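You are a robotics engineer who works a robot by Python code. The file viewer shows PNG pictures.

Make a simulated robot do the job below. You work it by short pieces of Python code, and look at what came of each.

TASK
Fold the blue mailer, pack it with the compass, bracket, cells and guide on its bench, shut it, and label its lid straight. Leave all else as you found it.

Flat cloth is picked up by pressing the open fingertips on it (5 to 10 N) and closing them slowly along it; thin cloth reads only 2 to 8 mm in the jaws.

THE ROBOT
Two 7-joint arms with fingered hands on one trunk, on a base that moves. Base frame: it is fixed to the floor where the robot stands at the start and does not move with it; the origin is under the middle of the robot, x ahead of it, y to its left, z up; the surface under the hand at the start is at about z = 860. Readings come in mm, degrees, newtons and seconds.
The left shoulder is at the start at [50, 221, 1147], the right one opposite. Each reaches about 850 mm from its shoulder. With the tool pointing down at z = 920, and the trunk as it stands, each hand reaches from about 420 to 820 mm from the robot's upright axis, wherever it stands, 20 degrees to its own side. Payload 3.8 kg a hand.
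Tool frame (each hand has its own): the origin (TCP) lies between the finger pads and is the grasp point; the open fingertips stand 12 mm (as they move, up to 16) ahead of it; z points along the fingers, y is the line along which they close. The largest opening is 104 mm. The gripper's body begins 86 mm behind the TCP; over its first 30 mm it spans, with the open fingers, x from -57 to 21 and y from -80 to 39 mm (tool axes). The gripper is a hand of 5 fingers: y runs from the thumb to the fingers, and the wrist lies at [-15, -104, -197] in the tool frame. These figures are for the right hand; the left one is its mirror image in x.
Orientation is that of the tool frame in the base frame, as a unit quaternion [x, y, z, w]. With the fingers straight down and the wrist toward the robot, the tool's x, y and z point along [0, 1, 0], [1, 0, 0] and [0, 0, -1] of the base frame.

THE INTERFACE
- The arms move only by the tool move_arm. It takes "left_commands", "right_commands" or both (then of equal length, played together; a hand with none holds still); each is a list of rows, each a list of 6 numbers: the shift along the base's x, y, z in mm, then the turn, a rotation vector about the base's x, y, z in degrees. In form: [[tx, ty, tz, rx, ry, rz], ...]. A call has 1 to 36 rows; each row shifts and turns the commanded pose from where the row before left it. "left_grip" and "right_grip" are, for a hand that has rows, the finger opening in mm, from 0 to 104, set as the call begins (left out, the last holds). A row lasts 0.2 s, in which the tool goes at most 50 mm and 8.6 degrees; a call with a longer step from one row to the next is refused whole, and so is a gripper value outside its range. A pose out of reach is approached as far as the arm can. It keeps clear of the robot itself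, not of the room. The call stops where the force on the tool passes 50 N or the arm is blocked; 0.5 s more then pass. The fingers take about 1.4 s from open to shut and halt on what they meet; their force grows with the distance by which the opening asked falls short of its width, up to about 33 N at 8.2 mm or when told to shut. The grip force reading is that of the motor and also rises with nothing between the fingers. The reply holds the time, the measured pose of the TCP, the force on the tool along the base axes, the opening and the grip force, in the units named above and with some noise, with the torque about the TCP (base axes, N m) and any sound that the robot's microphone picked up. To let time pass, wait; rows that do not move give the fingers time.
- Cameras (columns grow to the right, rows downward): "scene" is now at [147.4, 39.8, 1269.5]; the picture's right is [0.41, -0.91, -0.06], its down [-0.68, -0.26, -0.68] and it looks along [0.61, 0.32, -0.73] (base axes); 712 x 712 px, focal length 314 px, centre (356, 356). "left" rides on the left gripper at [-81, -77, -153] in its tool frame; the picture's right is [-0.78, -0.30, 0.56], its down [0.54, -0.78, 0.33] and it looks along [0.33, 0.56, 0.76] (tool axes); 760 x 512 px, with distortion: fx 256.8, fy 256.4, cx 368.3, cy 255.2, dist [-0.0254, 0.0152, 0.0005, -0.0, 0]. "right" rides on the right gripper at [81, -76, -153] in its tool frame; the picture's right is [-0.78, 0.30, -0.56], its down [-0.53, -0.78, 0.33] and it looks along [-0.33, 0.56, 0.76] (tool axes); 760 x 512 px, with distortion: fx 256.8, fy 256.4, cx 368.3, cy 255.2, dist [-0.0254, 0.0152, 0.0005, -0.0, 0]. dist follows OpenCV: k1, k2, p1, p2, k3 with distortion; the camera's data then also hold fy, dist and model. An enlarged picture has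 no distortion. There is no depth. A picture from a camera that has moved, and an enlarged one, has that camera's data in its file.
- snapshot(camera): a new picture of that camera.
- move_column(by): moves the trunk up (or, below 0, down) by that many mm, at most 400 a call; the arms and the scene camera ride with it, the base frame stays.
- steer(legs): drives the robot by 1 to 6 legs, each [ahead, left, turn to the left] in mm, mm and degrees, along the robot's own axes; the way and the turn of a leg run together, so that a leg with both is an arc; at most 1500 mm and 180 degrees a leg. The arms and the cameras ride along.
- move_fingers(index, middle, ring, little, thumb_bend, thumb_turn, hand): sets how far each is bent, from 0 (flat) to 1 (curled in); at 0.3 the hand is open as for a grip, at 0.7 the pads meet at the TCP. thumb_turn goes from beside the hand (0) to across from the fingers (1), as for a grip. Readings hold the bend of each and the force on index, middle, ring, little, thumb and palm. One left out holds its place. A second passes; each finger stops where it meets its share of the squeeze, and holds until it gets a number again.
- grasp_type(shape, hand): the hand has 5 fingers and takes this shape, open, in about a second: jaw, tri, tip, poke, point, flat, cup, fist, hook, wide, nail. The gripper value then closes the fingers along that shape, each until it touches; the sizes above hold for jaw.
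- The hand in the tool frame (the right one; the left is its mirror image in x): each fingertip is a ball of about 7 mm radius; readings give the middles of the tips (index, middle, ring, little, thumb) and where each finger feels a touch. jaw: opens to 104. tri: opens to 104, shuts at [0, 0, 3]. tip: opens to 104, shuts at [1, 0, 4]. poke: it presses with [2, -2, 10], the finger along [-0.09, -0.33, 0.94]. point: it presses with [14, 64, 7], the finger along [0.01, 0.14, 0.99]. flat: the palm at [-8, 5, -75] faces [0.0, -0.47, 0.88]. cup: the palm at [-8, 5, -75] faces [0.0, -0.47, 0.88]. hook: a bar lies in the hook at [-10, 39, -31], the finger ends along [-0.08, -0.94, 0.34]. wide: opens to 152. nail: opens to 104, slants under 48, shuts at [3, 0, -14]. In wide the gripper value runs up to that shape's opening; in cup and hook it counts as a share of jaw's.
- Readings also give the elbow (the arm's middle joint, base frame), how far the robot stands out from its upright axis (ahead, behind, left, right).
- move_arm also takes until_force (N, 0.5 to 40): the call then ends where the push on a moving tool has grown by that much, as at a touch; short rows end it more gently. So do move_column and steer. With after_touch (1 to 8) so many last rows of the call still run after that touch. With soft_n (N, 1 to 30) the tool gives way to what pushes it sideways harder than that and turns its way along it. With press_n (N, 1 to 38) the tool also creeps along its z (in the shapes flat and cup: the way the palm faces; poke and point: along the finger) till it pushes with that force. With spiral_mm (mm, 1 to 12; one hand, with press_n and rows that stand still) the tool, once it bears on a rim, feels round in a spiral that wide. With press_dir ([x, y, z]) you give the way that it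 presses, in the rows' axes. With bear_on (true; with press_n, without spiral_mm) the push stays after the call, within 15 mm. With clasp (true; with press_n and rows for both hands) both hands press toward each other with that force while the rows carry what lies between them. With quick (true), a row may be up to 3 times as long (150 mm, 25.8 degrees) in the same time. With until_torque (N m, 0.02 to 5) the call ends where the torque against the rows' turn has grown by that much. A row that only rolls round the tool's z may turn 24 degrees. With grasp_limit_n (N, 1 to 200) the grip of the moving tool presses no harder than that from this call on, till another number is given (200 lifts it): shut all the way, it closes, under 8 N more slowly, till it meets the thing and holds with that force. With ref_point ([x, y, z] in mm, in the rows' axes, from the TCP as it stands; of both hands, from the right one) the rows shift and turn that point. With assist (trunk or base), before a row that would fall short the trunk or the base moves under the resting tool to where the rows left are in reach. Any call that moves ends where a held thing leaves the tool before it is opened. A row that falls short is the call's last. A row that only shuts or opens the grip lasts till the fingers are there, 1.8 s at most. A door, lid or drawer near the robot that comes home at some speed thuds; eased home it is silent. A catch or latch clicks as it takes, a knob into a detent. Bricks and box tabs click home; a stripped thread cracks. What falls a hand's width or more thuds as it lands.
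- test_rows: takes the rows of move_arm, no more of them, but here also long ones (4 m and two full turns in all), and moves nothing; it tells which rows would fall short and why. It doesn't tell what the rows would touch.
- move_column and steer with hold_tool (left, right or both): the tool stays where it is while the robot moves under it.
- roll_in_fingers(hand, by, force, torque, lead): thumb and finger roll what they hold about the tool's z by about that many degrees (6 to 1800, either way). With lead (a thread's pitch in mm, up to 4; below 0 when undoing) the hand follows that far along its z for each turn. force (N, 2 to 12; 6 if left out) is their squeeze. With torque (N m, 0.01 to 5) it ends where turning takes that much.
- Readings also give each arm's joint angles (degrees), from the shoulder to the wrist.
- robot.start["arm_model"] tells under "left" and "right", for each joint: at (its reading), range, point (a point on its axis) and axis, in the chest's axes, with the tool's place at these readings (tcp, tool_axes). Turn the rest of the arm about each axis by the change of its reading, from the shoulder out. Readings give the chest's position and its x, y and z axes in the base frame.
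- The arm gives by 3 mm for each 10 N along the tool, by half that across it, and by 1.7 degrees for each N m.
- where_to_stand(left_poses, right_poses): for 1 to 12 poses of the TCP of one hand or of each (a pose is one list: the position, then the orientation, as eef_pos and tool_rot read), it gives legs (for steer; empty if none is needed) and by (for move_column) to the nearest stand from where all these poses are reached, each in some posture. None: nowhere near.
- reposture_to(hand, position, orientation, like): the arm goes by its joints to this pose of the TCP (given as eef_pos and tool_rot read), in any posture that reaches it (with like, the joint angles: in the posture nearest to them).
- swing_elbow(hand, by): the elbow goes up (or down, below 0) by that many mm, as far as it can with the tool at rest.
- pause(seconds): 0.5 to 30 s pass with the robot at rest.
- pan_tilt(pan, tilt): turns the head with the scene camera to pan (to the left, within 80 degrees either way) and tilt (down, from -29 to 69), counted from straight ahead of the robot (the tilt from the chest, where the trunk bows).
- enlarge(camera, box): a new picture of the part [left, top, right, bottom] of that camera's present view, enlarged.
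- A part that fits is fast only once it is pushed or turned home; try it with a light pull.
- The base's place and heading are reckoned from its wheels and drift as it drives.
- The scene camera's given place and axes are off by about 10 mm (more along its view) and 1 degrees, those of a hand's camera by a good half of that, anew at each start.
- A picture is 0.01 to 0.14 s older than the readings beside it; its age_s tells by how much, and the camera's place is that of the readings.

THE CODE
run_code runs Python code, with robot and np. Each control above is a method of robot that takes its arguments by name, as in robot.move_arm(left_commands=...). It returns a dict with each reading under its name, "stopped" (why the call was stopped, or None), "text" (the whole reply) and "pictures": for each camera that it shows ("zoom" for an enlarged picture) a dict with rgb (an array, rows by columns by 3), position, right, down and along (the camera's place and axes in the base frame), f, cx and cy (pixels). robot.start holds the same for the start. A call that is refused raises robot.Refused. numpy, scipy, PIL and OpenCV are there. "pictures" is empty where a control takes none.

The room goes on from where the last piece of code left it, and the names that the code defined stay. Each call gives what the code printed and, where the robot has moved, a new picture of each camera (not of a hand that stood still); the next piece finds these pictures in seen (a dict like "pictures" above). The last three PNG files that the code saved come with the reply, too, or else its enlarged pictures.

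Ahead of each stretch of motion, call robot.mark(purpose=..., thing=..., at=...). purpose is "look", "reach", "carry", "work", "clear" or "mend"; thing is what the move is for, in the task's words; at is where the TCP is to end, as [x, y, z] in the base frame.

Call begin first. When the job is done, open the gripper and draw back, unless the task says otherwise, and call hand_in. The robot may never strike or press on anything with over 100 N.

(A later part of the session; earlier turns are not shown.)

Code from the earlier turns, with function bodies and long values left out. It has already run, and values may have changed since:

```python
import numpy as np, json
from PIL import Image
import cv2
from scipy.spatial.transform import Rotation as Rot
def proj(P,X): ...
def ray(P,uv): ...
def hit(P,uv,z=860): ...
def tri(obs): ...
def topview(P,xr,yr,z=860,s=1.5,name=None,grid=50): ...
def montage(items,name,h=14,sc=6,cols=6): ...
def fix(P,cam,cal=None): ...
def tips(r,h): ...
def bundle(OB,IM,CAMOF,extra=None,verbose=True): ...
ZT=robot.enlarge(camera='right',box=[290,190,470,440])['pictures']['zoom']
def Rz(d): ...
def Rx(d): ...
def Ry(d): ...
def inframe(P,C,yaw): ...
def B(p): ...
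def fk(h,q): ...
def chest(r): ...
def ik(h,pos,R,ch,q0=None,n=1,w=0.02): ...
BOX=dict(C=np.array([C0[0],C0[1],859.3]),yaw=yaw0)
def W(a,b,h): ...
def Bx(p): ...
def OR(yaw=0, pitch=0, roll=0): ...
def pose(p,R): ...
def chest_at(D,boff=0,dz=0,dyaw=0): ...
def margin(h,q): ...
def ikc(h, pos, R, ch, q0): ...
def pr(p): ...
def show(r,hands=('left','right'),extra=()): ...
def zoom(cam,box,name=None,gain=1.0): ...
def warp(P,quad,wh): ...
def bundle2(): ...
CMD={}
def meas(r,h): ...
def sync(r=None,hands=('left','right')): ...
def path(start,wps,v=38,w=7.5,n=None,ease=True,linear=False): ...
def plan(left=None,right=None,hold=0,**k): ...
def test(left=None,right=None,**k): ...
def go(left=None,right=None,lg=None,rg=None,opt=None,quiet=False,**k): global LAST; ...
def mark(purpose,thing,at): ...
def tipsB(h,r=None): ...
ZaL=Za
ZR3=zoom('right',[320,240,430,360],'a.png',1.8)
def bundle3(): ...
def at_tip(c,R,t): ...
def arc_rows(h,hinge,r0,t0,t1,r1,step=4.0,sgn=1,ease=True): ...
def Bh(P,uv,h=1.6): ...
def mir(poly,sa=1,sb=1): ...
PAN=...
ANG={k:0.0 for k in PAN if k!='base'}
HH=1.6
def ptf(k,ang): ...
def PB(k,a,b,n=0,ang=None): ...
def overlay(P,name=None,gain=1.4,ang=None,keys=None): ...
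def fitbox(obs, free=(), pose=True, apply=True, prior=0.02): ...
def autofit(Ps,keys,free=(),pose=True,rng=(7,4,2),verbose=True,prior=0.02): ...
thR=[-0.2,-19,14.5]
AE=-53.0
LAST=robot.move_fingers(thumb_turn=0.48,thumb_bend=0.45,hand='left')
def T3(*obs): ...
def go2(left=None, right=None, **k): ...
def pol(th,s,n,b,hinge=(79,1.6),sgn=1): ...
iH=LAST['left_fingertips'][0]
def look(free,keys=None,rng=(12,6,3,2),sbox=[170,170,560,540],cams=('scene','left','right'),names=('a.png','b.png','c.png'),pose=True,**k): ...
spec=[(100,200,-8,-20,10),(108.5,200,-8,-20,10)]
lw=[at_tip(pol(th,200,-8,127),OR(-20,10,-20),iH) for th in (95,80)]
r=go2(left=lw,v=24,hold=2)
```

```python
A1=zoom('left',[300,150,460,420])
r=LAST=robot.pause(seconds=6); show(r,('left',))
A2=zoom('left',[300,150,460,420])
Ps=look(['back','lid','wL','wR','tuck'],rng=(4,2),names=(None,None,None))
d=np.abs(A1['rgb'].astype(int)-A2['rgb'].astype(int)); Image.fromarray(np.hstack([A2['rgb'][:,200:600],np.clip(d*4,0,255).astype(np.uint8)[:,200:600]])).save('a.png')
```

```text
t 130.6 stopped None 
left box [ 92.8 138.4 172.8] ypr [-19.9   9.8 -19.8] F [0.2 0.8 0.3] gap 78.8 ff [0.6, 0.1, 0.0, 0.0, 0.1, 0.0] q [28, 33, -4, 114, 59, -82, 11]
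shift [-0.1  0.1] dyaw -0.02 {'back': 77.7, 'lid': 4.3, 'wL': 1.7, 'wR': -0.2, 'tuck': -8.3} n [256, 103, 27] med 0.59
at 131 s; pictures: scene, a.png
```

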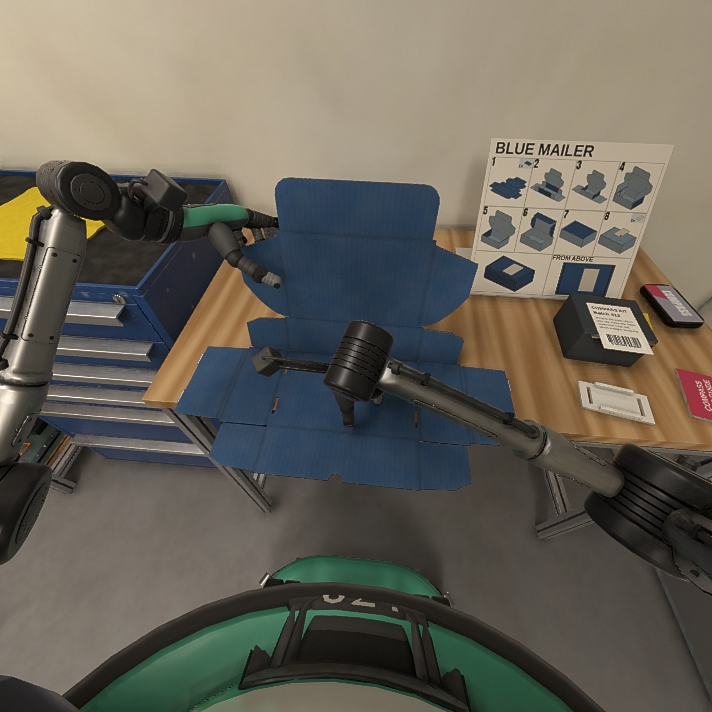

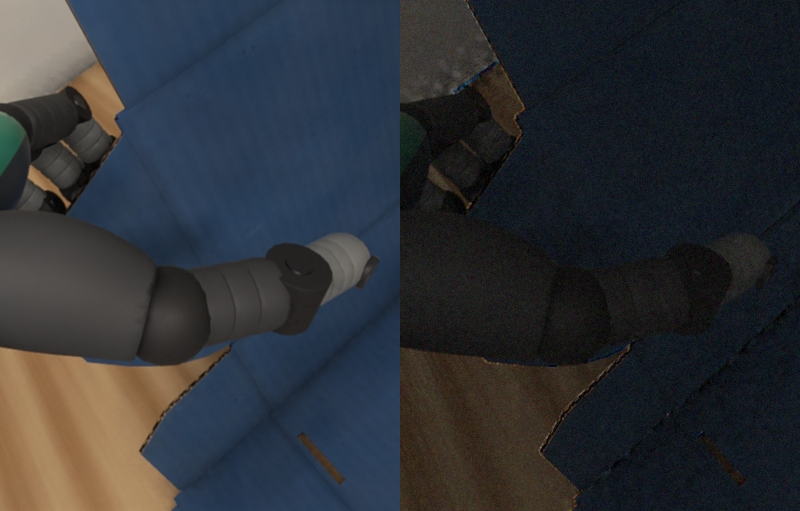

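```python
sync(hands=('left',))
spec=[(66,201,-8.5,-16,6),(52,202,-9,-9,3),(40,203,-10,-2,1),(33,204,-10.5,3,0)]
lw=[at_tip(pol(th,s,n,127),OR(y,p,-20),iH) for th,s,n,y,p in spec]
mark('work','blue mailer (back wall)',lw[-1][0])
r=go2(left=lw,v=26,w=5,hold=2)
ANG.update(back=40,lid=0,tuck=0); Ps=look(['back','lid','tuck'],rng=(30,15,6,3,2),names=('a.png',None,None))
```

```text
t 132.5 stopped None 
left box [220.6 126.6  83. ] ypr [  2.7   0.4 -20.2] F [ 0.4 -0.5 -0.2] gap 79.0 ff [0.0, 0.0, 0.0, 0.0, 0.1, 0.1] q [43, 21, -19, 83, 35, -72, 26]
right box [-50.6 -11.5  17.3] ypr [  0.4 -12.    0.3] F [ 3.5  0.4 15. ] gap 95.1 ff [0.1, 14.4, 0.2, 0.0, 0.1, 0.0] q [44, 19, -67, 116, 22, -103, 72]
  | left joints allow a turn about the tool's z of: [80.0, -100.0]
shift [-0.1  0.1] dyaw -0.04 {'back': 39.9, 'lid': -1.5, 'tuck': 4.1} n [257, 50, 42] med 0.57
at 133 s; pictures: scene, left, a.png
```

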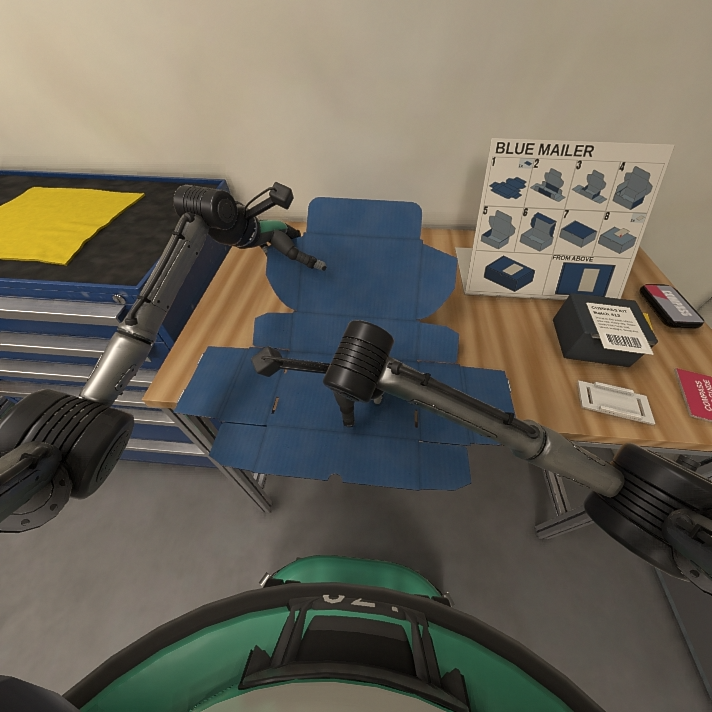

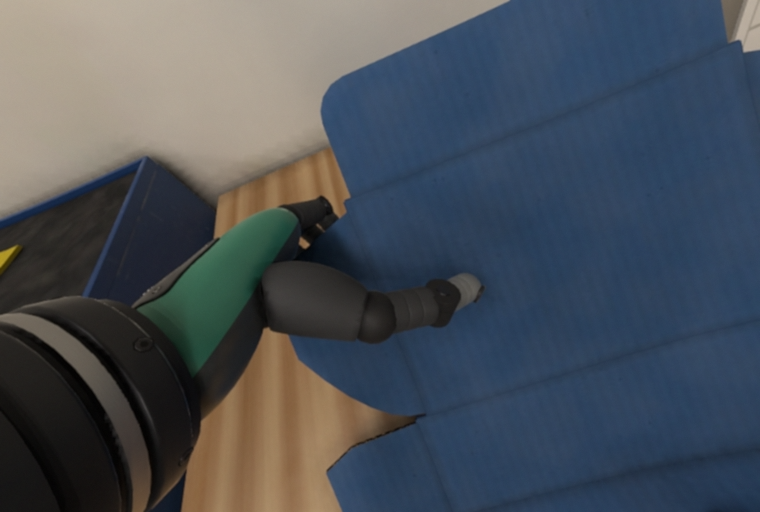

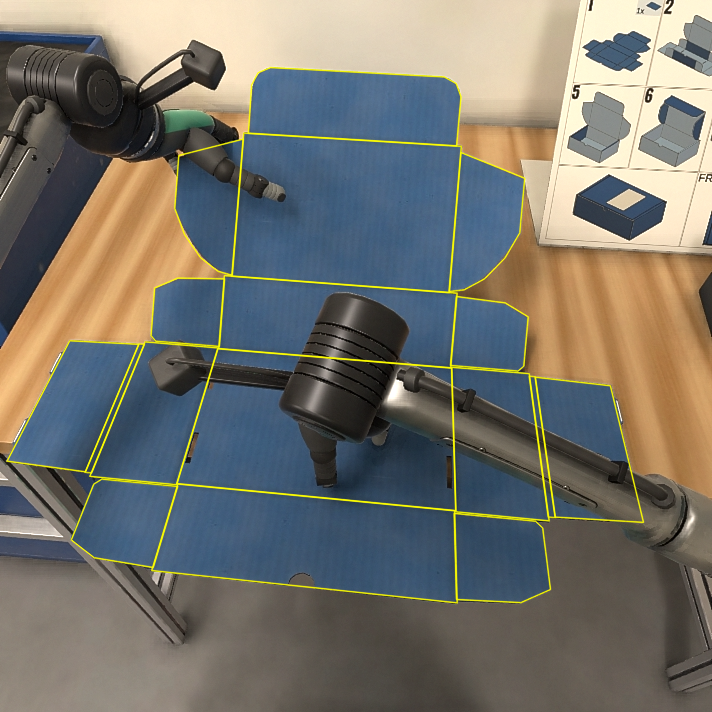

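```python
sync()
RR=OR(30,-8.6,0)
mark('reach','blue mailer (hold its side flap down)',at_tip((-42,-277,2),RR,thR)[0])
r=go(right=[(CMD['right'][0]+[0,0,35],OR(0,-10,0)),at_tip((20,-250,45),RR,thR)],quiet=True)
LAST=robot.steer(legs=[[-90,0,0]],hold_tool='left'); show(LAST,extra=('robot x',)); sync()
Ps=look(['back'],rng=(8,4,2),cams=('scene','right'),names=(None,None))
print(LAST['right_fingertips'],tipsB('left')[0])
r=go(right=[at_tip((-42,-277,22),RR,thR),at_tip((-42,-277,5),RR,thR)],v=20,quiet=True)
mark('work','blue mailer (hold its side flap down)',at_tip((-42,-277,2),RR,thR)[0])
r=go(right=[CMD['right']],n=4,opt=dict(press_n=22,press_dir=[0,0,-1],bear_on=True)); print(tipsB('right'))
```

```text
t 137.8 stopped None 
left box [224.4 124.9  81.4] ypr [  2.6   0.4 -20.2] F [-0.2  0.4 -0.4] gap 79.0 ff [0.0, 0.1, 0.1, 0.1, 0.1, 0.0] q [63, 12, -21, 47, 36, -61, 14]
right box [ -56.3 -241.3   49.8] ypr [ 30.  -12.1  -0.2] F [ 0.6 -0.2 -0.6] gap 95.2 ff [0.1, 0.0, 0.0, 0.0, 0.0, 0.0] q [42, 58, -45, 117, 59, -75, 17]
  | robot x, y, heading: [-38.5, 356.9, -11.8]
shift [-3.7 -1.9] dyaw 0.84 {'back': 36.7} n [265, 49] med 0.51
[[7.9, 89.9, -17.6], [-10.7, 96.9, -10.8], [-30.4, 82.9, -10.9], [-41.9, 18.6, -11.8], [-0.5, -17.3, 3.1]] [262.51 123.28  99.87]
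t 140.2 stopped None 
left box [227.2 124.8  83.9] ypr [  2.    0.6 -20.3] F [-0.8  0.1 -0.7] gap 79.0 ff [0.1, 0.0, 0.0, 0.0, 0.0, 0.0] q [63, 12, -21, 47, 36, -61, 14]
right box [ -22.9 -266.4   11.9] ypr [29.1 -8.1 -0.1] F [-1.5 -0.4 20.3] gap 96.4 ff [0.0, 2.2, 0.1, 0.1, 18.7, 0.0] q [38, 58, -44, 108, 59, -64, 9]
  | right joints allow a turn about the tool's z of: [160.0, -170.0]
[[  53.18 -214.99   16.57]
 [  67.45 -228.35    8.89]
 [  64.93 -252.3    11.02]
 [  15.02 -293.23   21.04]
 [ -39.55 -276.02   11.72]]
at 140 s; pictures: scene, right, 228_zoom.png, 229_zoom.png
```

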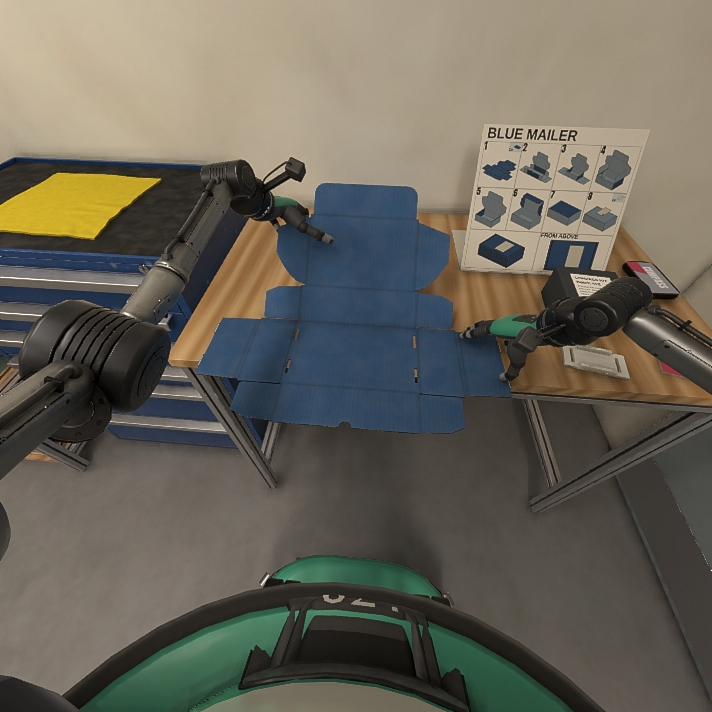

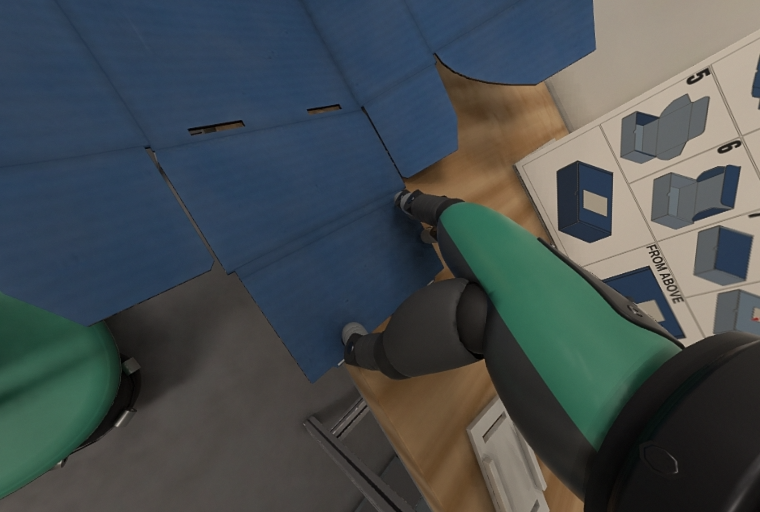

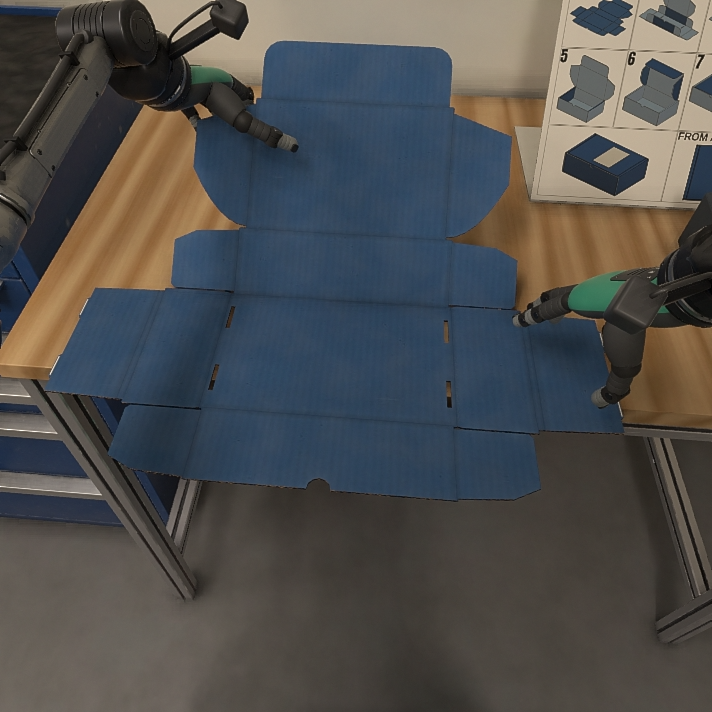

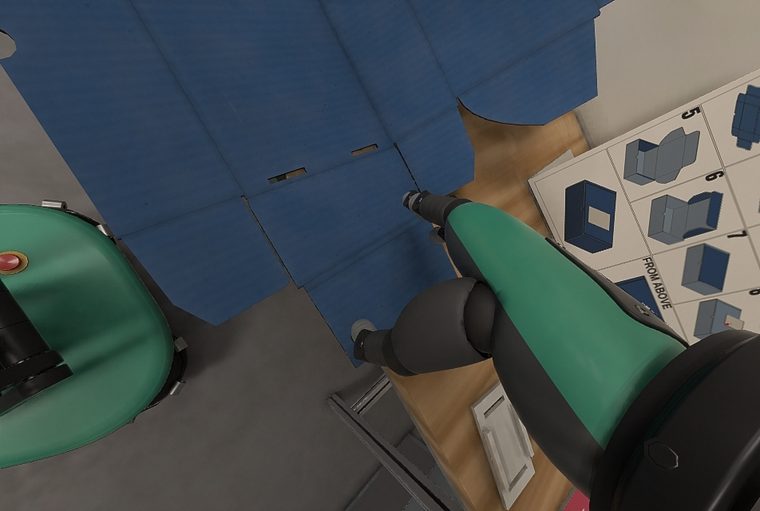

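```python
MCP=np.array([[7,28,-61],[-11,32,-58.5],[-29,27,-62],[-45,19,-69.]]); FL_=np.array([[38,24,17],[40,26,18],[38,25,17],[30,20,16.]])
def finger_pts(i,tip):
    m=MCP[i]; L=FL_[i]; d=np.array(tip[1:])-m[1:]; D=min(np.linalg.norm(d),L.sum()-0.01)
    qs=np.linspace(0,2.2,200); e=L[0]+L[1]*np.exp(1j*qs)+L[2]*np.exp(1j*1.7*qs); q=qs[np.argmin(abs(abs(e)-D))]
    e=L[0]+L[1]*np.exp(1j*q)+L[2]*np.exp(1j*1.7*q); rot=complex(*d)/abs(complex(*d))/(e/abs(e))
    P=[m]+[np.array([m[0]+(tip[0]-m[0])*k,m[1]+(z*rot).real,m[2]+(z*rot).imag]) for z,k in ((L[0],.45),(L[0]+L[1]*np.exp(1j*q),.8))]+[np.array(tip,float)]
    return P
def hand_spheres(h,tp):
    tp=np.array(tp,float).copy(); s=-1 if h=='left' else 1; tp[:,0]*=s; S=[]
    for i,nm in enumerate(('idx','mid','ring','lit')):
        P=finger_pts(i,tp[i])
        for j,(rad,n) in enumerate(((9.5,4),(8.5,3),(7.5,2))):
            for t in np.arange(n)/n: S.append((nm+str(j),P[j]+(P[j+1]-P[j])*t,rad))
        S.append((nm+'T',P[3],7.2))
    b=np.array([3,-42,-98.]); t=tp[4]; D=np.linalg.norm(t-b); u=(t-b)/D
    o=np.array([0,-1,0.])-u*(u@[0,-1,0.]); o/=np.linalg.norm(o); bulge=np.sqrt(max(110**2-D**2,0))*0.38
    for f,k,rad in ((0,0,20),(.15,.4,18),(.3,.7,16),(.45,.95,12),(.58,1,10),(.7,1,10),(.8,.9,10),(.9,.45,8.5)): S.append(('th%.2f'%f,b+(t-b)*f+o*bulge*k,rad))
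    S.append(('thT',t,8.2))
    for x in (6,-16,-40):
        for y,z,rad in ((12,-74,14),(-8,-88,15),(-28,-104,17)): S.append(('palm',np.array([x,y,z]),rad))
    S+=[('body',np.array([-15,-50,-125.]),32),('body',np.array([-15,-75,-158.]),38),('wrist',np.array([-15,-104,-197.]),46),('cam',np.array([86,-84,-163.]),27),('brk',np.array([55,-88,-170.]),13),('brk',np.array([30,-92,-176.]),13)]
    return [n for n,_,_ in S],np.array([p*[s,1,1] for _,p,_ in S]),np.array([q for _,_,q in S])
def toB(X): return (np.asarray(X)-BOX['C'])@Rz(BOX['yaw'])
def poly_dist(Q,poly):
    poly=np.array(poly,float); d=np.full(len(Q),1e9); ins=np.zeros(len(Q),bool)
    for i in range(len(poly)):
        p,q=poly[i],poly[(i+1)%len(poly)]; t=np.clip((Q-p)@(q-p)/((q-p)@(q-p)),0,1); d=np.minimum(d,np.linalg.norm(Q-p-t[:,None]*(q-p),axis=1))
        ins^=((p[1]>Q[:,1])!=(q[1]>Q[:,1]))&(Q[:,0]<(q[0]-p[0])*(Q[:,1]-p[1])/(q[1]-p[1]+1e-12)+p[0])
    return np.where(ins,0,d)
def clear(h,pose_,tp=None,ang=None,lim=8,other=None,skip=()):
    tp=LAST[h+'_fingertips'] if tp is None else tp; a=dict(ANG); a.update(ang or {})
    nm,P,rad=hand_spheres(h,tp); X=toB(pose_[0]+P@pose_[1].T); out=[]
    for k in PAN:
        if k in skip: continue
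        R,t=ptf(k,a); Q=(X-t)@R; d=np.hypot(poly_dist(Q[:,:2],PAN[k][2]),Q[:,2]-HH/2)-rad-HH/2
        o=np.argsort(d); seen_=[]
        for i in o[:8]:
            if d[i]<lim and nm[i][:2] not in seen_: seen_.append(nm[i][:2]); out.append('%s:%s %.0f'%(k,nm[i],d[i]))
    d=np.hypot(np.maximum(AE-X[:,0],0),np.maximum(X[:,2],0))-rad; i=np.argmin(d)
    if d[i]<lim: out.append('table:%s %.0f'%(nm[i],d[i]))
    oh='left' if h=='right' else 'right'; op,otp=other or (CMD[oh],LAST[oh+'_fingertips'])
    n2,P2,r2=hand_spheres(oh,otp); X2=toB(op[0]+P2@op[1].T); D=np.linalg.norm(X[:,None]-X2[None],axis=2)-rad[:,None]-r2[None]; i,j=np.unravel_index(np.argmin(D),D.shape)
    if D[i,j]<30: out.append('HANDS:%s-%s %.0f'%(nm[i],n2[j],D[i,j]))
    return out
def draw_hand(P,h,name,r=None):
    r=r or LAST; nm,Q,rad=hand_spheres(h,r[h+'_fingertips']); p,R=meas(r,h); X=p+Q@R.T; F=fix(P,P['cam']); im=np.ascontiguousarray(np.clip(P['rgb']*1.6,0,255).astype(np.uint8))
    for x,q in zip(X,rad):
        uv=proj(F,x)
        if np.isfinite(uv).all(): cv2.circle(im,tuple(np.int32(uv)),int(q*F['f']/((x-F['position'])@F['along'])),(255,255,0),1,cv2.LINE_AA)
    Image.fromarray(im).save(name)
p,R=CMD['right']; th=p+R@np.array(thR); R2=Rot.from_rotvec(np.radians(2.5)*(Rz(BOX['yaw']+30)@np.array([0,1,0.]))).as_matrix()@R
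r=go(right=[(th-R2@np.array(thR),R2)],n=2,hold=2,opt=dict(press_n=22,press_dir=[0,0,-1],bear_on=True)); sync()
draw_hand(zoom('scene',[440,250,680,420]),'right','a.png'); draw_hand(zoom('scene',[190,140,350,280]),'left','b.png')
AE=-47
spec=[(45,203,-9.5,-6,2),(58,202,-8.5,-13,4),(72,201,-8,-17,6),(92,200,-8,-20,10),(112,200,-8,-30,10),(132,200,-8,-45,8),(145,200,-8.5,-54,6),(154,200,-9.5,-60,5)]
lw=[at_tip(pol(th,s,n,126),OR(y,p,-20),iH) for th,s,n,y,p in spec]
for s_,w in zip(spec,lw):
    A=dict(back=s_[0]-5,lid=8,tuck=0); print(s_[0],clear('left',w,ang=A),clear('right',CMD['right'],ang=A,skip=('iR','tR','oR')))
test(left=lw,v=28,w=5)
```

```text
t 141.5 stopped None 
left box [226.  125.9  83.5] ypr [  2.    0.6 -20.3] F [-0.6 -0.1  0.4] gap 79.0 ff [0.0, 0.0, 0.0, 0.1, 0.0, 0.1] q [63, 12, -21, 47, 36, -61, 14]
right box [ -21.8 -266.2   11.5] ypr [29.  -9.  -0.2] F [-4.6 -2.5 22.6] gap 97.3 ff [0.0, 9.3, 0.7, 0.0, 12.7, 0.1] q [39, 57, -45, 107, 59, -66, 9]
  | right joints allow a turn about the tool's z of: [160.0, -170.0]
45 ['lid:idxT 5', 'wL:idxT -0', 'wL:litT 2', 'wL:mid0 7'] ['table:midT -0']
58 ['lid:idxT 5', 'wL:idxT -2', 'wL:litT 5'] ['table:midT -0']
72 ['lid:idxT 5', 'wL:idxT -2', 'wL:litT 7'] ['table:midT -0']
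92 ['lid:idxT 5', 'wL:idxT -3', 'wL:midT 8'] ['table:midT -0']
112 ['lid:idxT 5', 'wL:idxT -2', 'wL:midT 5', 'wL:ringT 7'] ['table:midT -0']
132 ['lid:idx2 5', 'wL:idxT -2', 'wL:midT 1', 'wL:ringT 5'] ['table:midT -0']
145 ['lid:idx2 4', 'lid:mid2 5', 'wL:midT -3', 'wL:idxT -1', 'wL:ringT 1'] ['table:midT -0']
154 ['lid:mid2 2', 'lid:idx2 4', 'wL:midT -4', 'wL:ringT -2', 'wL:idxT -0'] ['table:midT -0']
every row is in reach
left fingertips at the last pose, as now bent (base frame): [[390.0, 440.0, 957.0], [406.0, 440.0, 945.0], [421.0, 451.0, 943.0], [440.0, 468.0, 950.0], [313.0, 490.0, 974.0]]
at 141 s; pictures: scene, a.png, b.png
```

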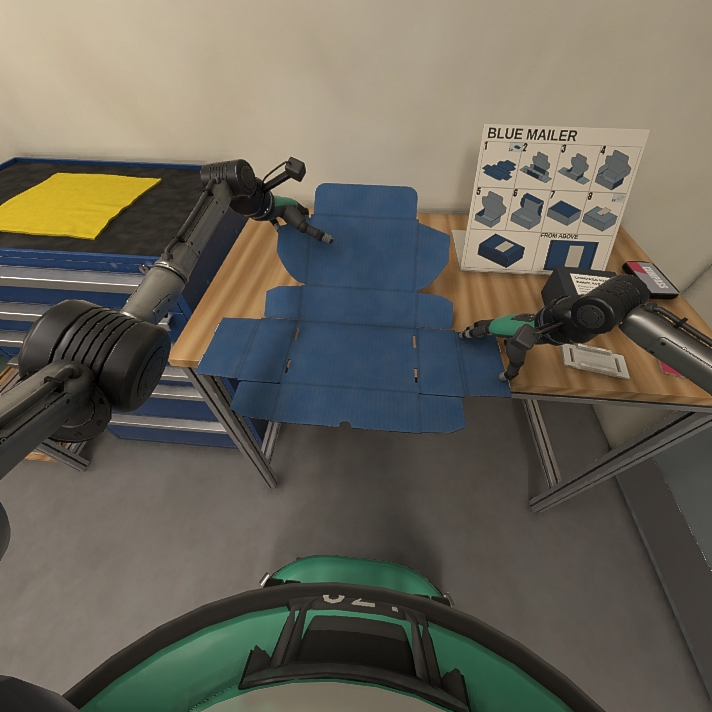

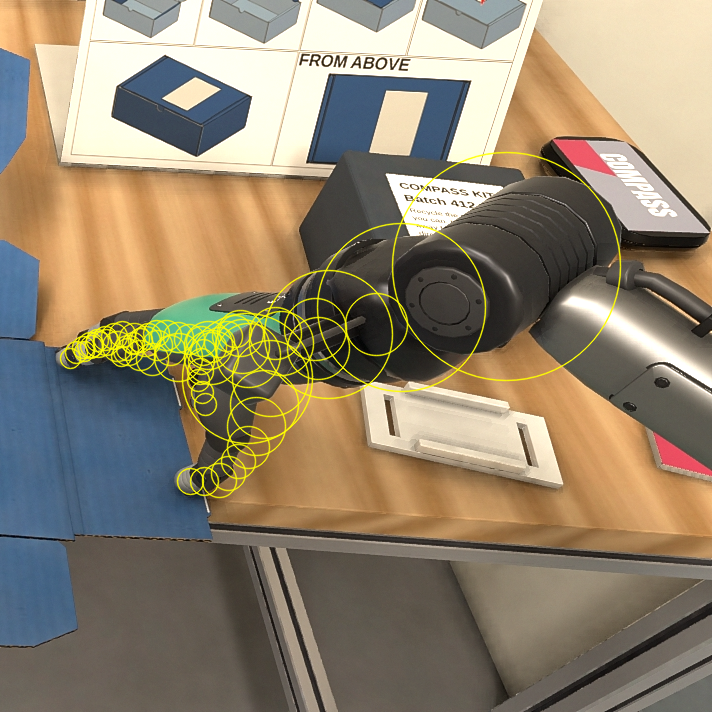

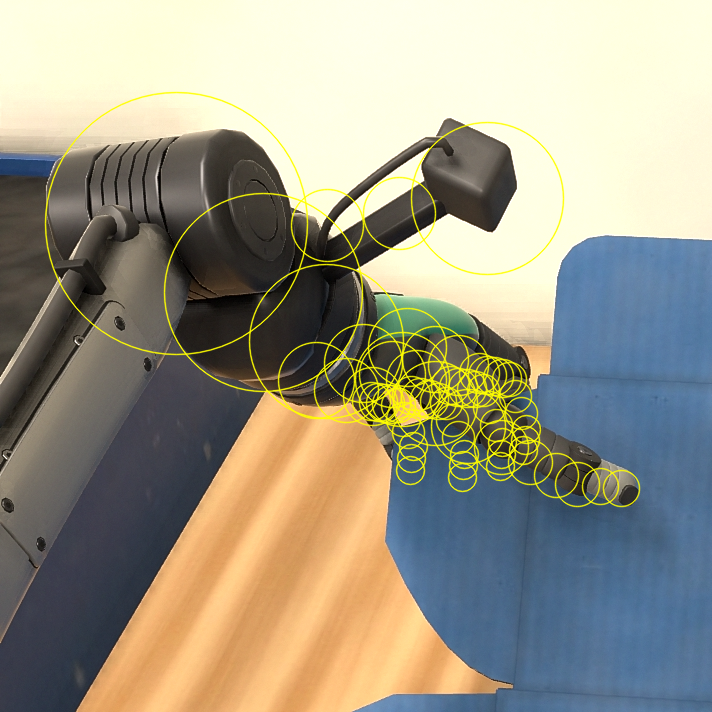

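```python
mark('work','blue mailer (back wall)',lw[-1][0])
r=go2(left=lw,v=28,w=5); print(tipsB('left'))
ANG.update(back=149,lid=8,tuck=0); Ps=look(['back','lid','tuck','wL'],rng=(15,7,3,2),cams=('scene','right'),names=('a.png','b.png'))
```

```text
t 145.5 stopped None 
left box [-110.8  152.2   75.4] ypr [-59.9   5.2 -20. ] F [1.5 0.4 2.2] gap 79.0 ff [0.0, 2.2, 0.0, 0.0, 0.0, 0.1] q [14, 37, -1, 112, 83, -93, -28]
right box [ -21.9 -266.1   11.5] ypr [29.2 -8.9 -0.3] F [-3.  -2.1 21.2] gap 97.1 ff [0.0, 8.7, 0.7, 0.0, 11.8, 0.0] q [39, 57, -45, 107, 59, -66, 9]
  | left joints allow a turn about the tool's z of: [150.0, -180.0]
[[ -96.09  123.49   96.76]
 [ -80.68  127.21   85.95]
 [ -68.4   141.93   82.19]
 [ -53.19  161.94   89.5 ]
 [-182.13  157.49  113.73]]
shift [-0.7 -0.8] dyaw 0.17 {'back': 134.8, 'lid': 29.9, 'tuck': 16.5, 'wL': 12.0} n [218, 58] med 0.36
at 146 s; pictures: scene, left, a.png, b.png
```

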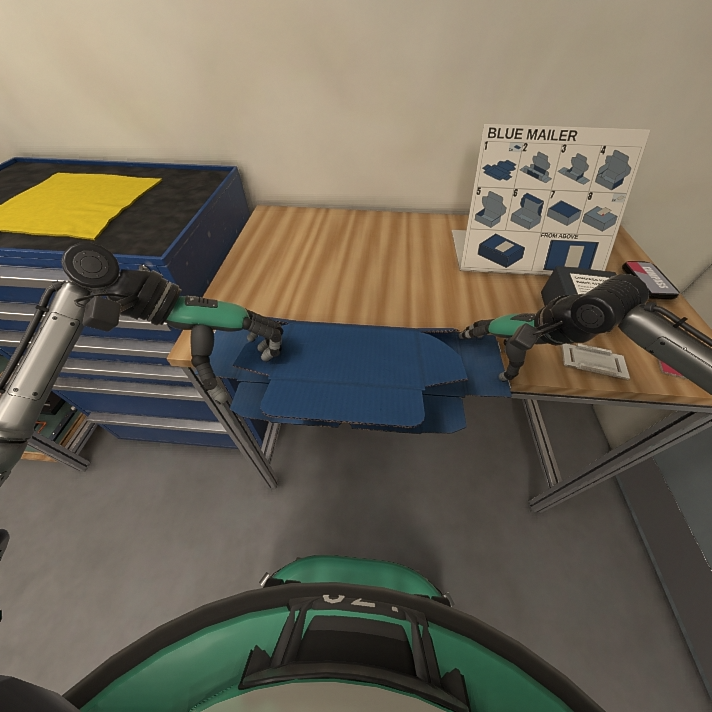

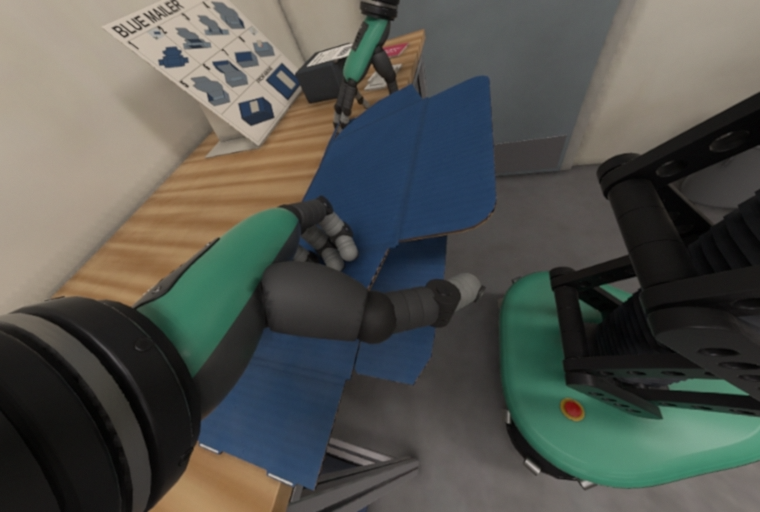

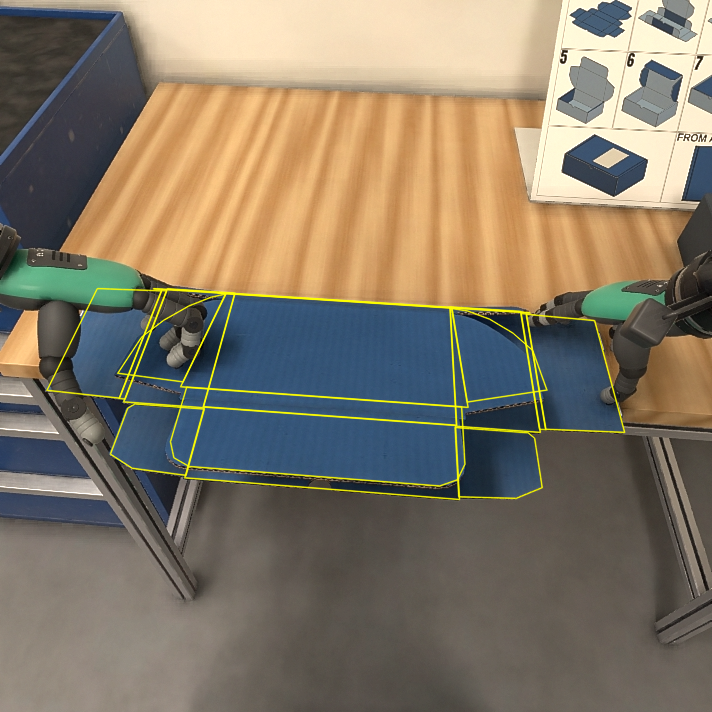

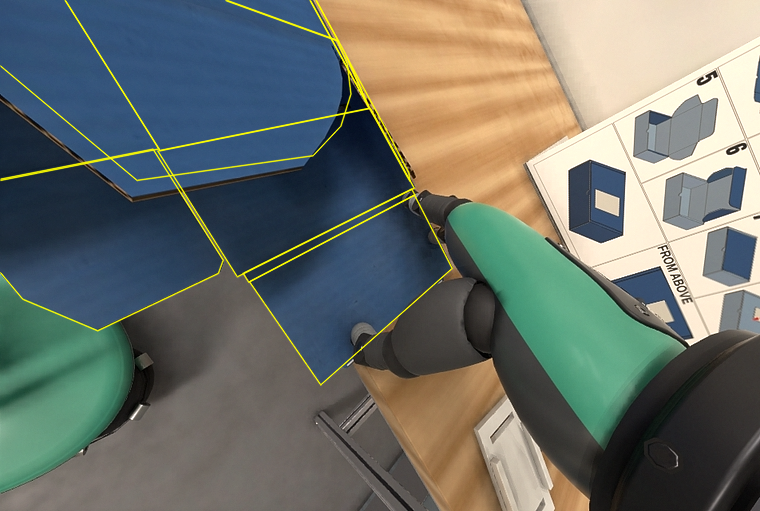

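```python
Sa,Ra=Ps; La=zoom('left',[270,50,520,300],'b.png',1.6); Sb=zoom('scene',[215,300,485,440],'a.png',1.6)
fitbox([(Ra,(133,198),'wR',281,-182.5),(Ra,(303,167),'wR',224.2,-182),(Sa,(541,401),'wR',281,-182.5),(Sa,(464,414),'lid',310,-115)],free=['back','lid'],pose=False,prior=0.001)
```

```text
shift [0. 0.] dyaw -0.0 {'back': np.float64(136.3), 'lid': np.float64(32.2)} res mm [1.1 1.2 3.1 4.5]
at 146 s; pictures: b.png, a.png
```

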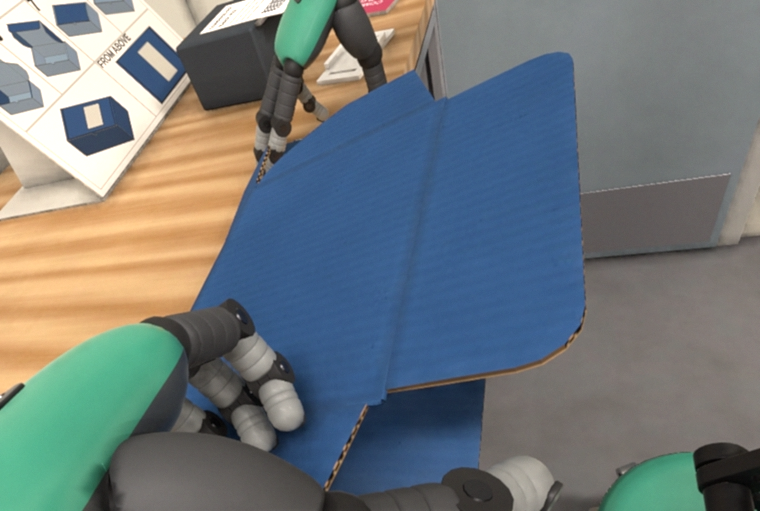

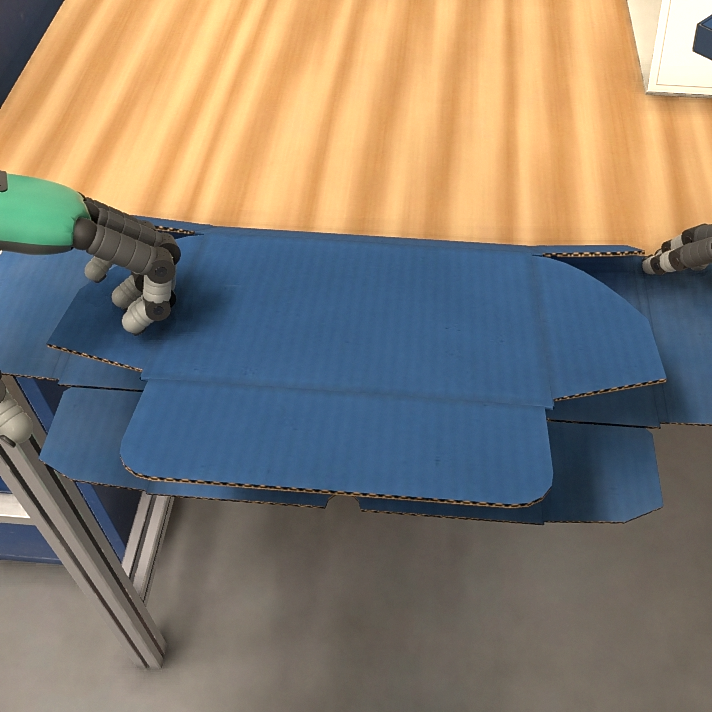

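```python
print(T3((Sb,(537,257)),(La,(259,181))),T3((Sb,(553,408)),(La,(447,100))),T3((Sb,(141,377)),(La,(381,403))),T3((Sb,(665,379)),(La,(415,72)),(Ra,(133,197))))
```

```text
(array([  17.6, -116.8,   56.3]), array([1.5, 1.5])) (array([-128.3, -114.1,   88.3]), array([0.5, 0.5])) (array([-127.9,  116.3,   88.5]), array([0.4, 0.4])) (array([ -97.9, -181.5,   80.9]), array([0.5, 0.7, 0.4]))
at 146 s; pictures: none, as the robot has not moved
```

```python
sync(hands=('left',))
spec=[(145,198,-8.5,-54,6),(132,199,-8,-45,8),(112,200,-8,-30,10),(92,200,-8,-20,10),(74,201,-8,-18,7)]
lw=[at_tip(pol(th,s,n,126),OR(y,p,-20),iH) for th,s,n,y,p in spec]
mark('clear','blue mailer (back wall)',lw[-1][0])
r=go2(left=lw,v=32,w=6,hold=2); print(tipsB('left')[0])
ANG.update(back=75,lid=8,tuck=0,wL=0); Ps=look(['back','lid','tuck','wL'],rng=(30,15,7,3,2),names=('a.png','b.png',None))
```

```text
t 149.1 stopped None 
left box [111.8 138.1 169.3] ypr [-18.2   7.  -20. ] F [0.5 0.5 0.6] gap 78.9 ff [0.1, 0.0, 0.0, 0.1, 0.0, 0.0] q [47, 26, -14, 87, 54, -79, 6]
right box [ -22.1 -265.3   11.5] ypr [29.  -8.9 -0.3] F [-4.3 -1.9 20.7] gap 97.1 ff [0.0, 8.5, 0.7, 0.0, 12.1, 0.0] q [39, 57, -45, 107, 59, -66, 9]
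  | left joints allow a turn about the tool's z of: [70.0, -130.0]
[140.45 127.47 192.14]
shift [-0.6  1.2] dyaw 0.21 {'back': 67.6, 'lid': 10.8, 'tuck': -6.2, 'wL': 0.1} n [231, 90, 44] med 0.65
at 149 s; pictures: scene, left, a.png, b.png
```

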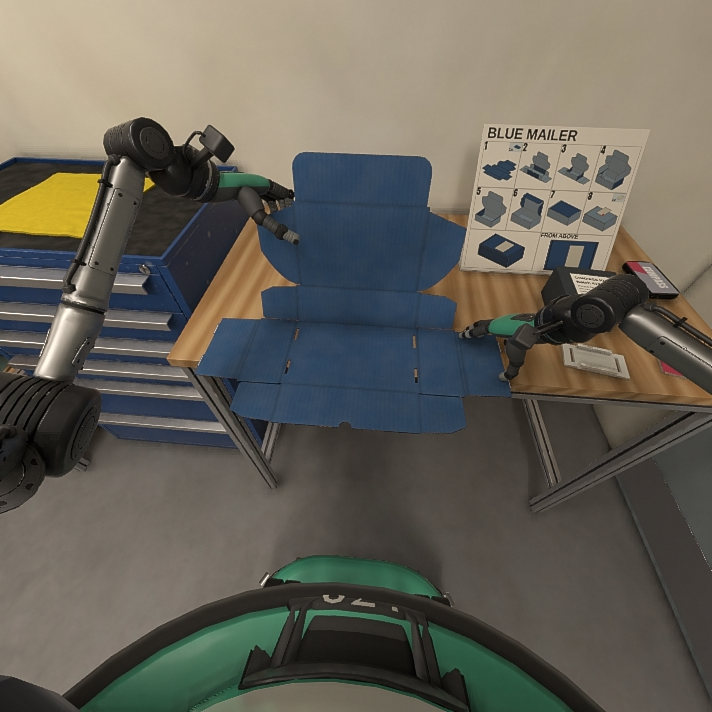

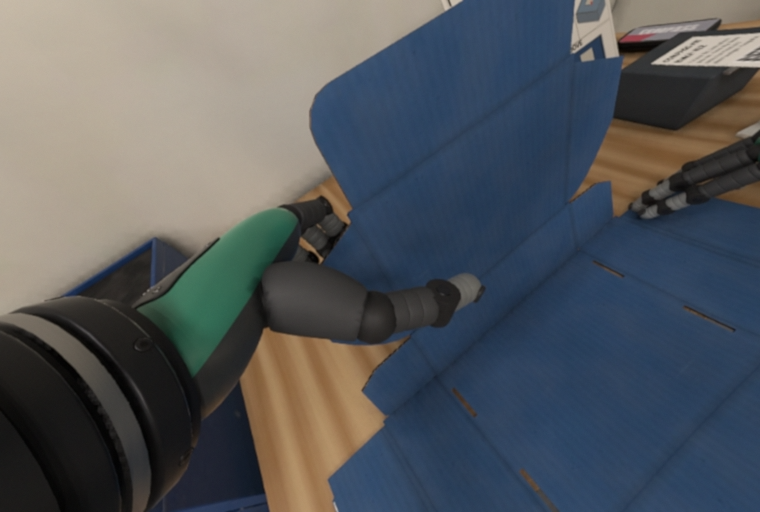

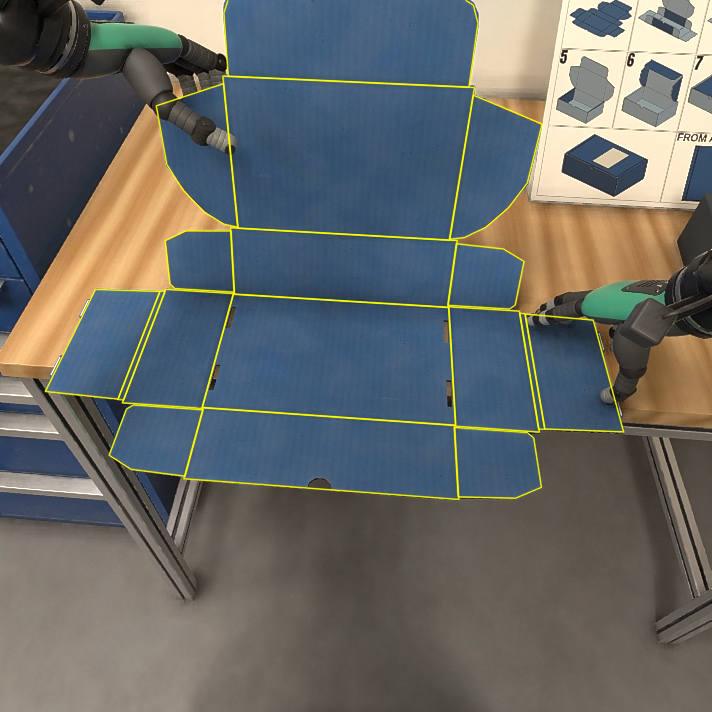

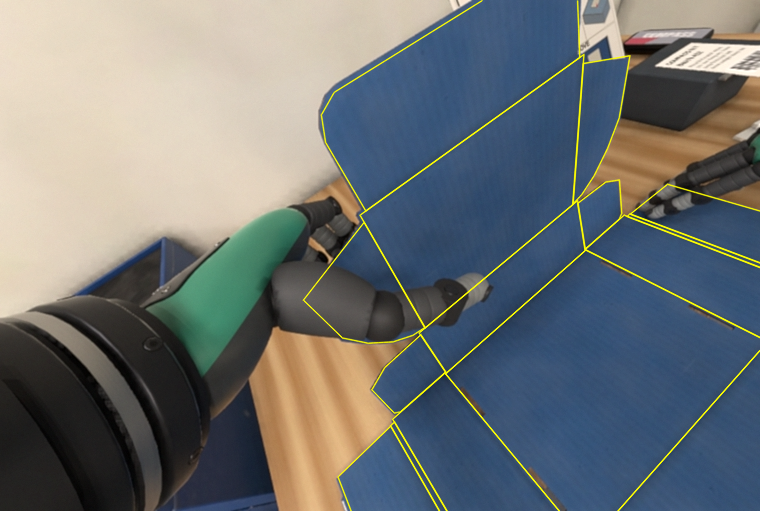

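```python
def cam_in_tool(h):
    P=fix(robot.start['pictures'][h],h); p,R=meas(robot.start,h)
    return {k:(R.T@(P[k]-p) if k=='position' else R.T@P[k]) for k in ('position','right','down','along')}
CT={h:cam_in_tool(h) for h in ('left','right')}
def toolhit(P,h,uv,x):
    Q=dict(P); Q.update(CT[h]); d=ray(Q,uv); return np.round(Q['position']+d*(x-Q['position'][0])/d[0],1)
print('jaw20 thumb IP',toolhit(ZR3,'right',(287,423),8.5),'tip',toolhit(ZR3,'right',(290,386),0))
print('jaw20 index DIP',toolhit(ZR3,'right',(344,96),13.5),'PIP',toolhit(ZR3,'right',(433,2),14.5),'tip',toolhit(ZR3,'right',(322,195),6))
print('jaw104 thumb IP',toolhit(ZT,'right',(294,403),8.5),'tip',toolhit(ZT,'right',(284,432),0))
print('jaw104 index DIP',toolhit(ZT,'right',(377,98),13.5),'PIP',toolhit(ZT,'right',(413,73),14.5))
print('nail idx DIP',toolhit(ZaL,'left',(147,74),-8),'tip',toolhit(ZaL,'left',(165,217),-0.4))
print(finger_pts(0,[6.2,16.9,3.9]),finger_pts(0,[6,58,3]))
```

```text
jaw20 thumb IP [  8.5 -27.  -15.9] tip [  0.  -15.4   4. ]
jaw20 index DIP [13.5 27.4 -6.6] PIP [ 14.5  36.4 -27.9] tip [ 6.  15.9  4.4]
jaw104 thumb IP [  8.5 -52.2 -17.5] tip [  0.  -57.4  -0.8]
jaw104 index DIP [ 13.5  48.1 -11.3] PIP [ 14.5  46.7 -33.2]
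nail idx DIP [ -8.  37. -24.] tip [ -0.4  23.3 -17. ]
[array([  7.,  28., -61.]), array([  6.64,  42.41, -25.84]), array([ 6.36, 31.7 , -4.36]), array([ 6.2, 16.9,  3.9])] [array([  7.,  28., -61.]), array([  6.55,  57.39, -36.92]), array([  6.2 ,  62.39, -13.44]), array([ 6., 58.,  3.])]
at 149 s; pictures: none, as the robot has not moved
```

```python
def samples(h,wps,**k):
    rows=path(CMD[h],wps,**k); p,R=CMD[h]; out=[]
    for r_ in rows:
        p=p+r_[:3]; R=Rot.from_rotvec(np.radians(r_[3:])).as_matrix()@R; out.append((p,R))
    return out
def check(left=None,right=None,tp={},lim=6,skip=(),every=1,reach=True,**k):
    a=plan(left,right,**k); N=len(list(a.values())[0]); S={}
    for h,w in (('left',left),('right',right)):
        kk=dict(k); kk['n']=N; kk.pop('hold',None)
        S[h]=samples(h,w,**kk) if w is not None else [CMD[h]]*N
    for i in range(0,N,every):
        for h,w in (('left',left),('right',right)):
            if w is None: continue
            o='left' if h=='right' else 'right'
            c=clear(h,S[h][i],tp.get(h),lim=lim,skip=skip,other=(S[o][i],tp.get(o,LAST[o+'_fingertips'])))
            if c: print(i,h,np.round(Bx(S[h][i][0])),c)
    if reach: print(N,'rows:',robot.test_rows(**a)['text'].split('\n')[0][:400])
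sync(); ANG.update(tuck=0)
NAIL={'left':[[-0.4,26.6,-14.0],[9.5,-3.7,-46.6],[25.5,-7.5,-56.3],[37.2,-8.2,-61.8],[-1.0,-27.3,-15.4]]}
NAIL['right']=[[-x,y,z] for x,y,z in NAIL['left']]
RR=OR(90,-9.5,0)
rw=[(CMD['right'][0]+[0,0,28],OR(33,-9,0)),at_tip((5,-170,42),OR(70,-9.5,0),thR),at_tip((22,-116,26),RR,thR),at_tip((22,-114,7),RR,thR)]
lw=[at_tip((156,135,205),OR(-18,7,-20),iH),at_tip((155,205,245),OR(-18,7,-15),iH),at_tip((-20,230,190),OR(-12,12,-5),iH),(W(-135,120,90),OR(-5,22,0))]
check(left=lw,right=rw)
```

```text
13 right [ 22. -93.  18.] ['base:midT 4', 'base:ringT 5', 'table:midT 5']
14 rows: left hand would fall short: row 11, 12, 13, 14 (row 11: joint 4 at its end (1 is at the shoulder); short by 21.0 mm and 2.0 degrees; the last pose is in reach with the trunk moved by 100.0 mm; with assist the robot looks for a place from which the rows are in reach)
at 149 s; pictures: scene
```

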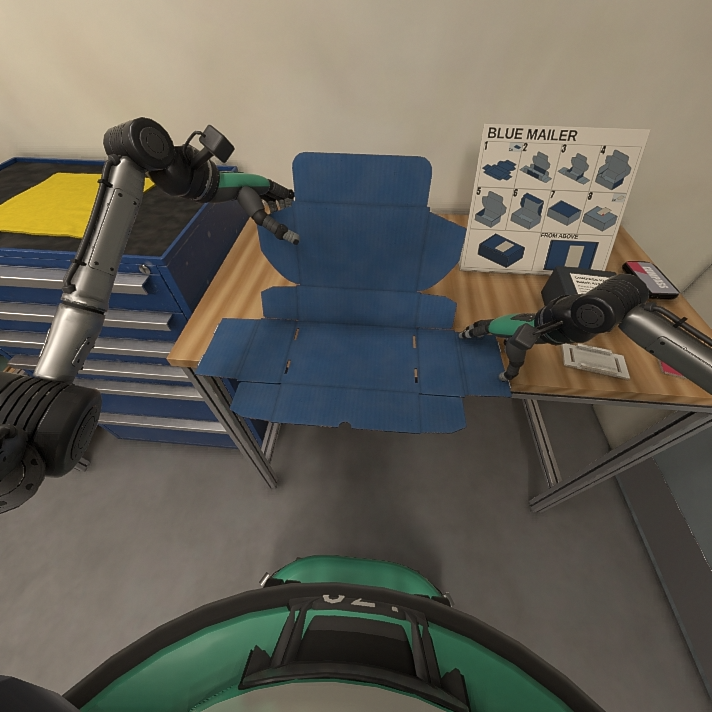

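```python
tN=NAIL['left'][4]; ch=chest(LAST); qL=np.array(LAST['left_joint angles'])
def fw(th,s,n,b): return pol(th,s,n,b,hinge=(-79,1.6),sgn=-1)
for y in (-15,-30,-40):
  for c,pt in (((-170,70,30),28),((-170,70,-11),28),((-144,70,-10),28),(fw(45,66,-10,70),18),(fw(90,66,-10,70),8),(fw(165,66,-10,70),10)):
    p,R=at_tip(c,OR(y,pt,0),tN); print(y,np.round(c),*ikc('left',p,R,ch,qL))
```

```text
-15 [-170   70   30] 0.0 [ -1.  57. -48. 143. -28. -57.  70.] 1
-15 [-170   70  -11] 0.0 [ -2.  56. -51. 136. -35. -52.  75.] 8
-15 [-144   70  -10] 0.0 [  0.  53. -48. 134. -30. -50.  71.] 10
-15 [-133.   70.   41.] 0.0 [ 11.  51. -43. 139.  -2. -64.  54.] 5
-15 [-89.  70.  68.] 0.0 [ 51.  56. -67. 131.  24. -69.  61.] 13
-15 [-18.  70.  28.] 0.0 [ 43.  46. -60. 114.  21. -61.  51.] 30
-30 [-170   70   30] 0.0 [  6.  68. -49. 142. -20. -39.  70.] 2
-30 [-170   70  -11] 0.0 [  3.  64. -51. 135. -28. -35.  73.] 9
-30 [-144   70  -10] 0.0 [  5.  61. -49. 132. -21. -33.  67.] 12
-30 [-133.   70.   41.] 0.0 [ 18.  61. -47. 138.  12. -48.  47.] 6
-30 [-89.  70.  68.] 0.0 [ 46.  58. -61. 129.  35. -58.  42.] 15
-30 [-18.  70.  28.] 0.0 [ 42.  48. -56. 112.  35. -51.  30.] 32
-40 [-170   70   30] 0.0 [  8.  72. -49. 140. -12. -27.  63.] 4
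-40 [-170   70  -11] 0.0 [  5.  67. -50. 133. -20. -23.  66.] 11
-40 [-144   70  -10] 0.0 [  8.  64. -49. 130. -10. -22.  57.] 14
-40 [-133.   70.   41.] 0.0 [ 20.  64. -46. 135.  25. -39.  34.] 9
-40 [-89.  70.  68.] 0.0 [ 44.  59. -58. 127.  45. -53.  27.] 17
-40 [-18.  70.  28.] 0.0 [ 41.  48. -54. 109.  47. -47.  14.] 35
at 149 s; pictures: none, as the robot has not moved
```

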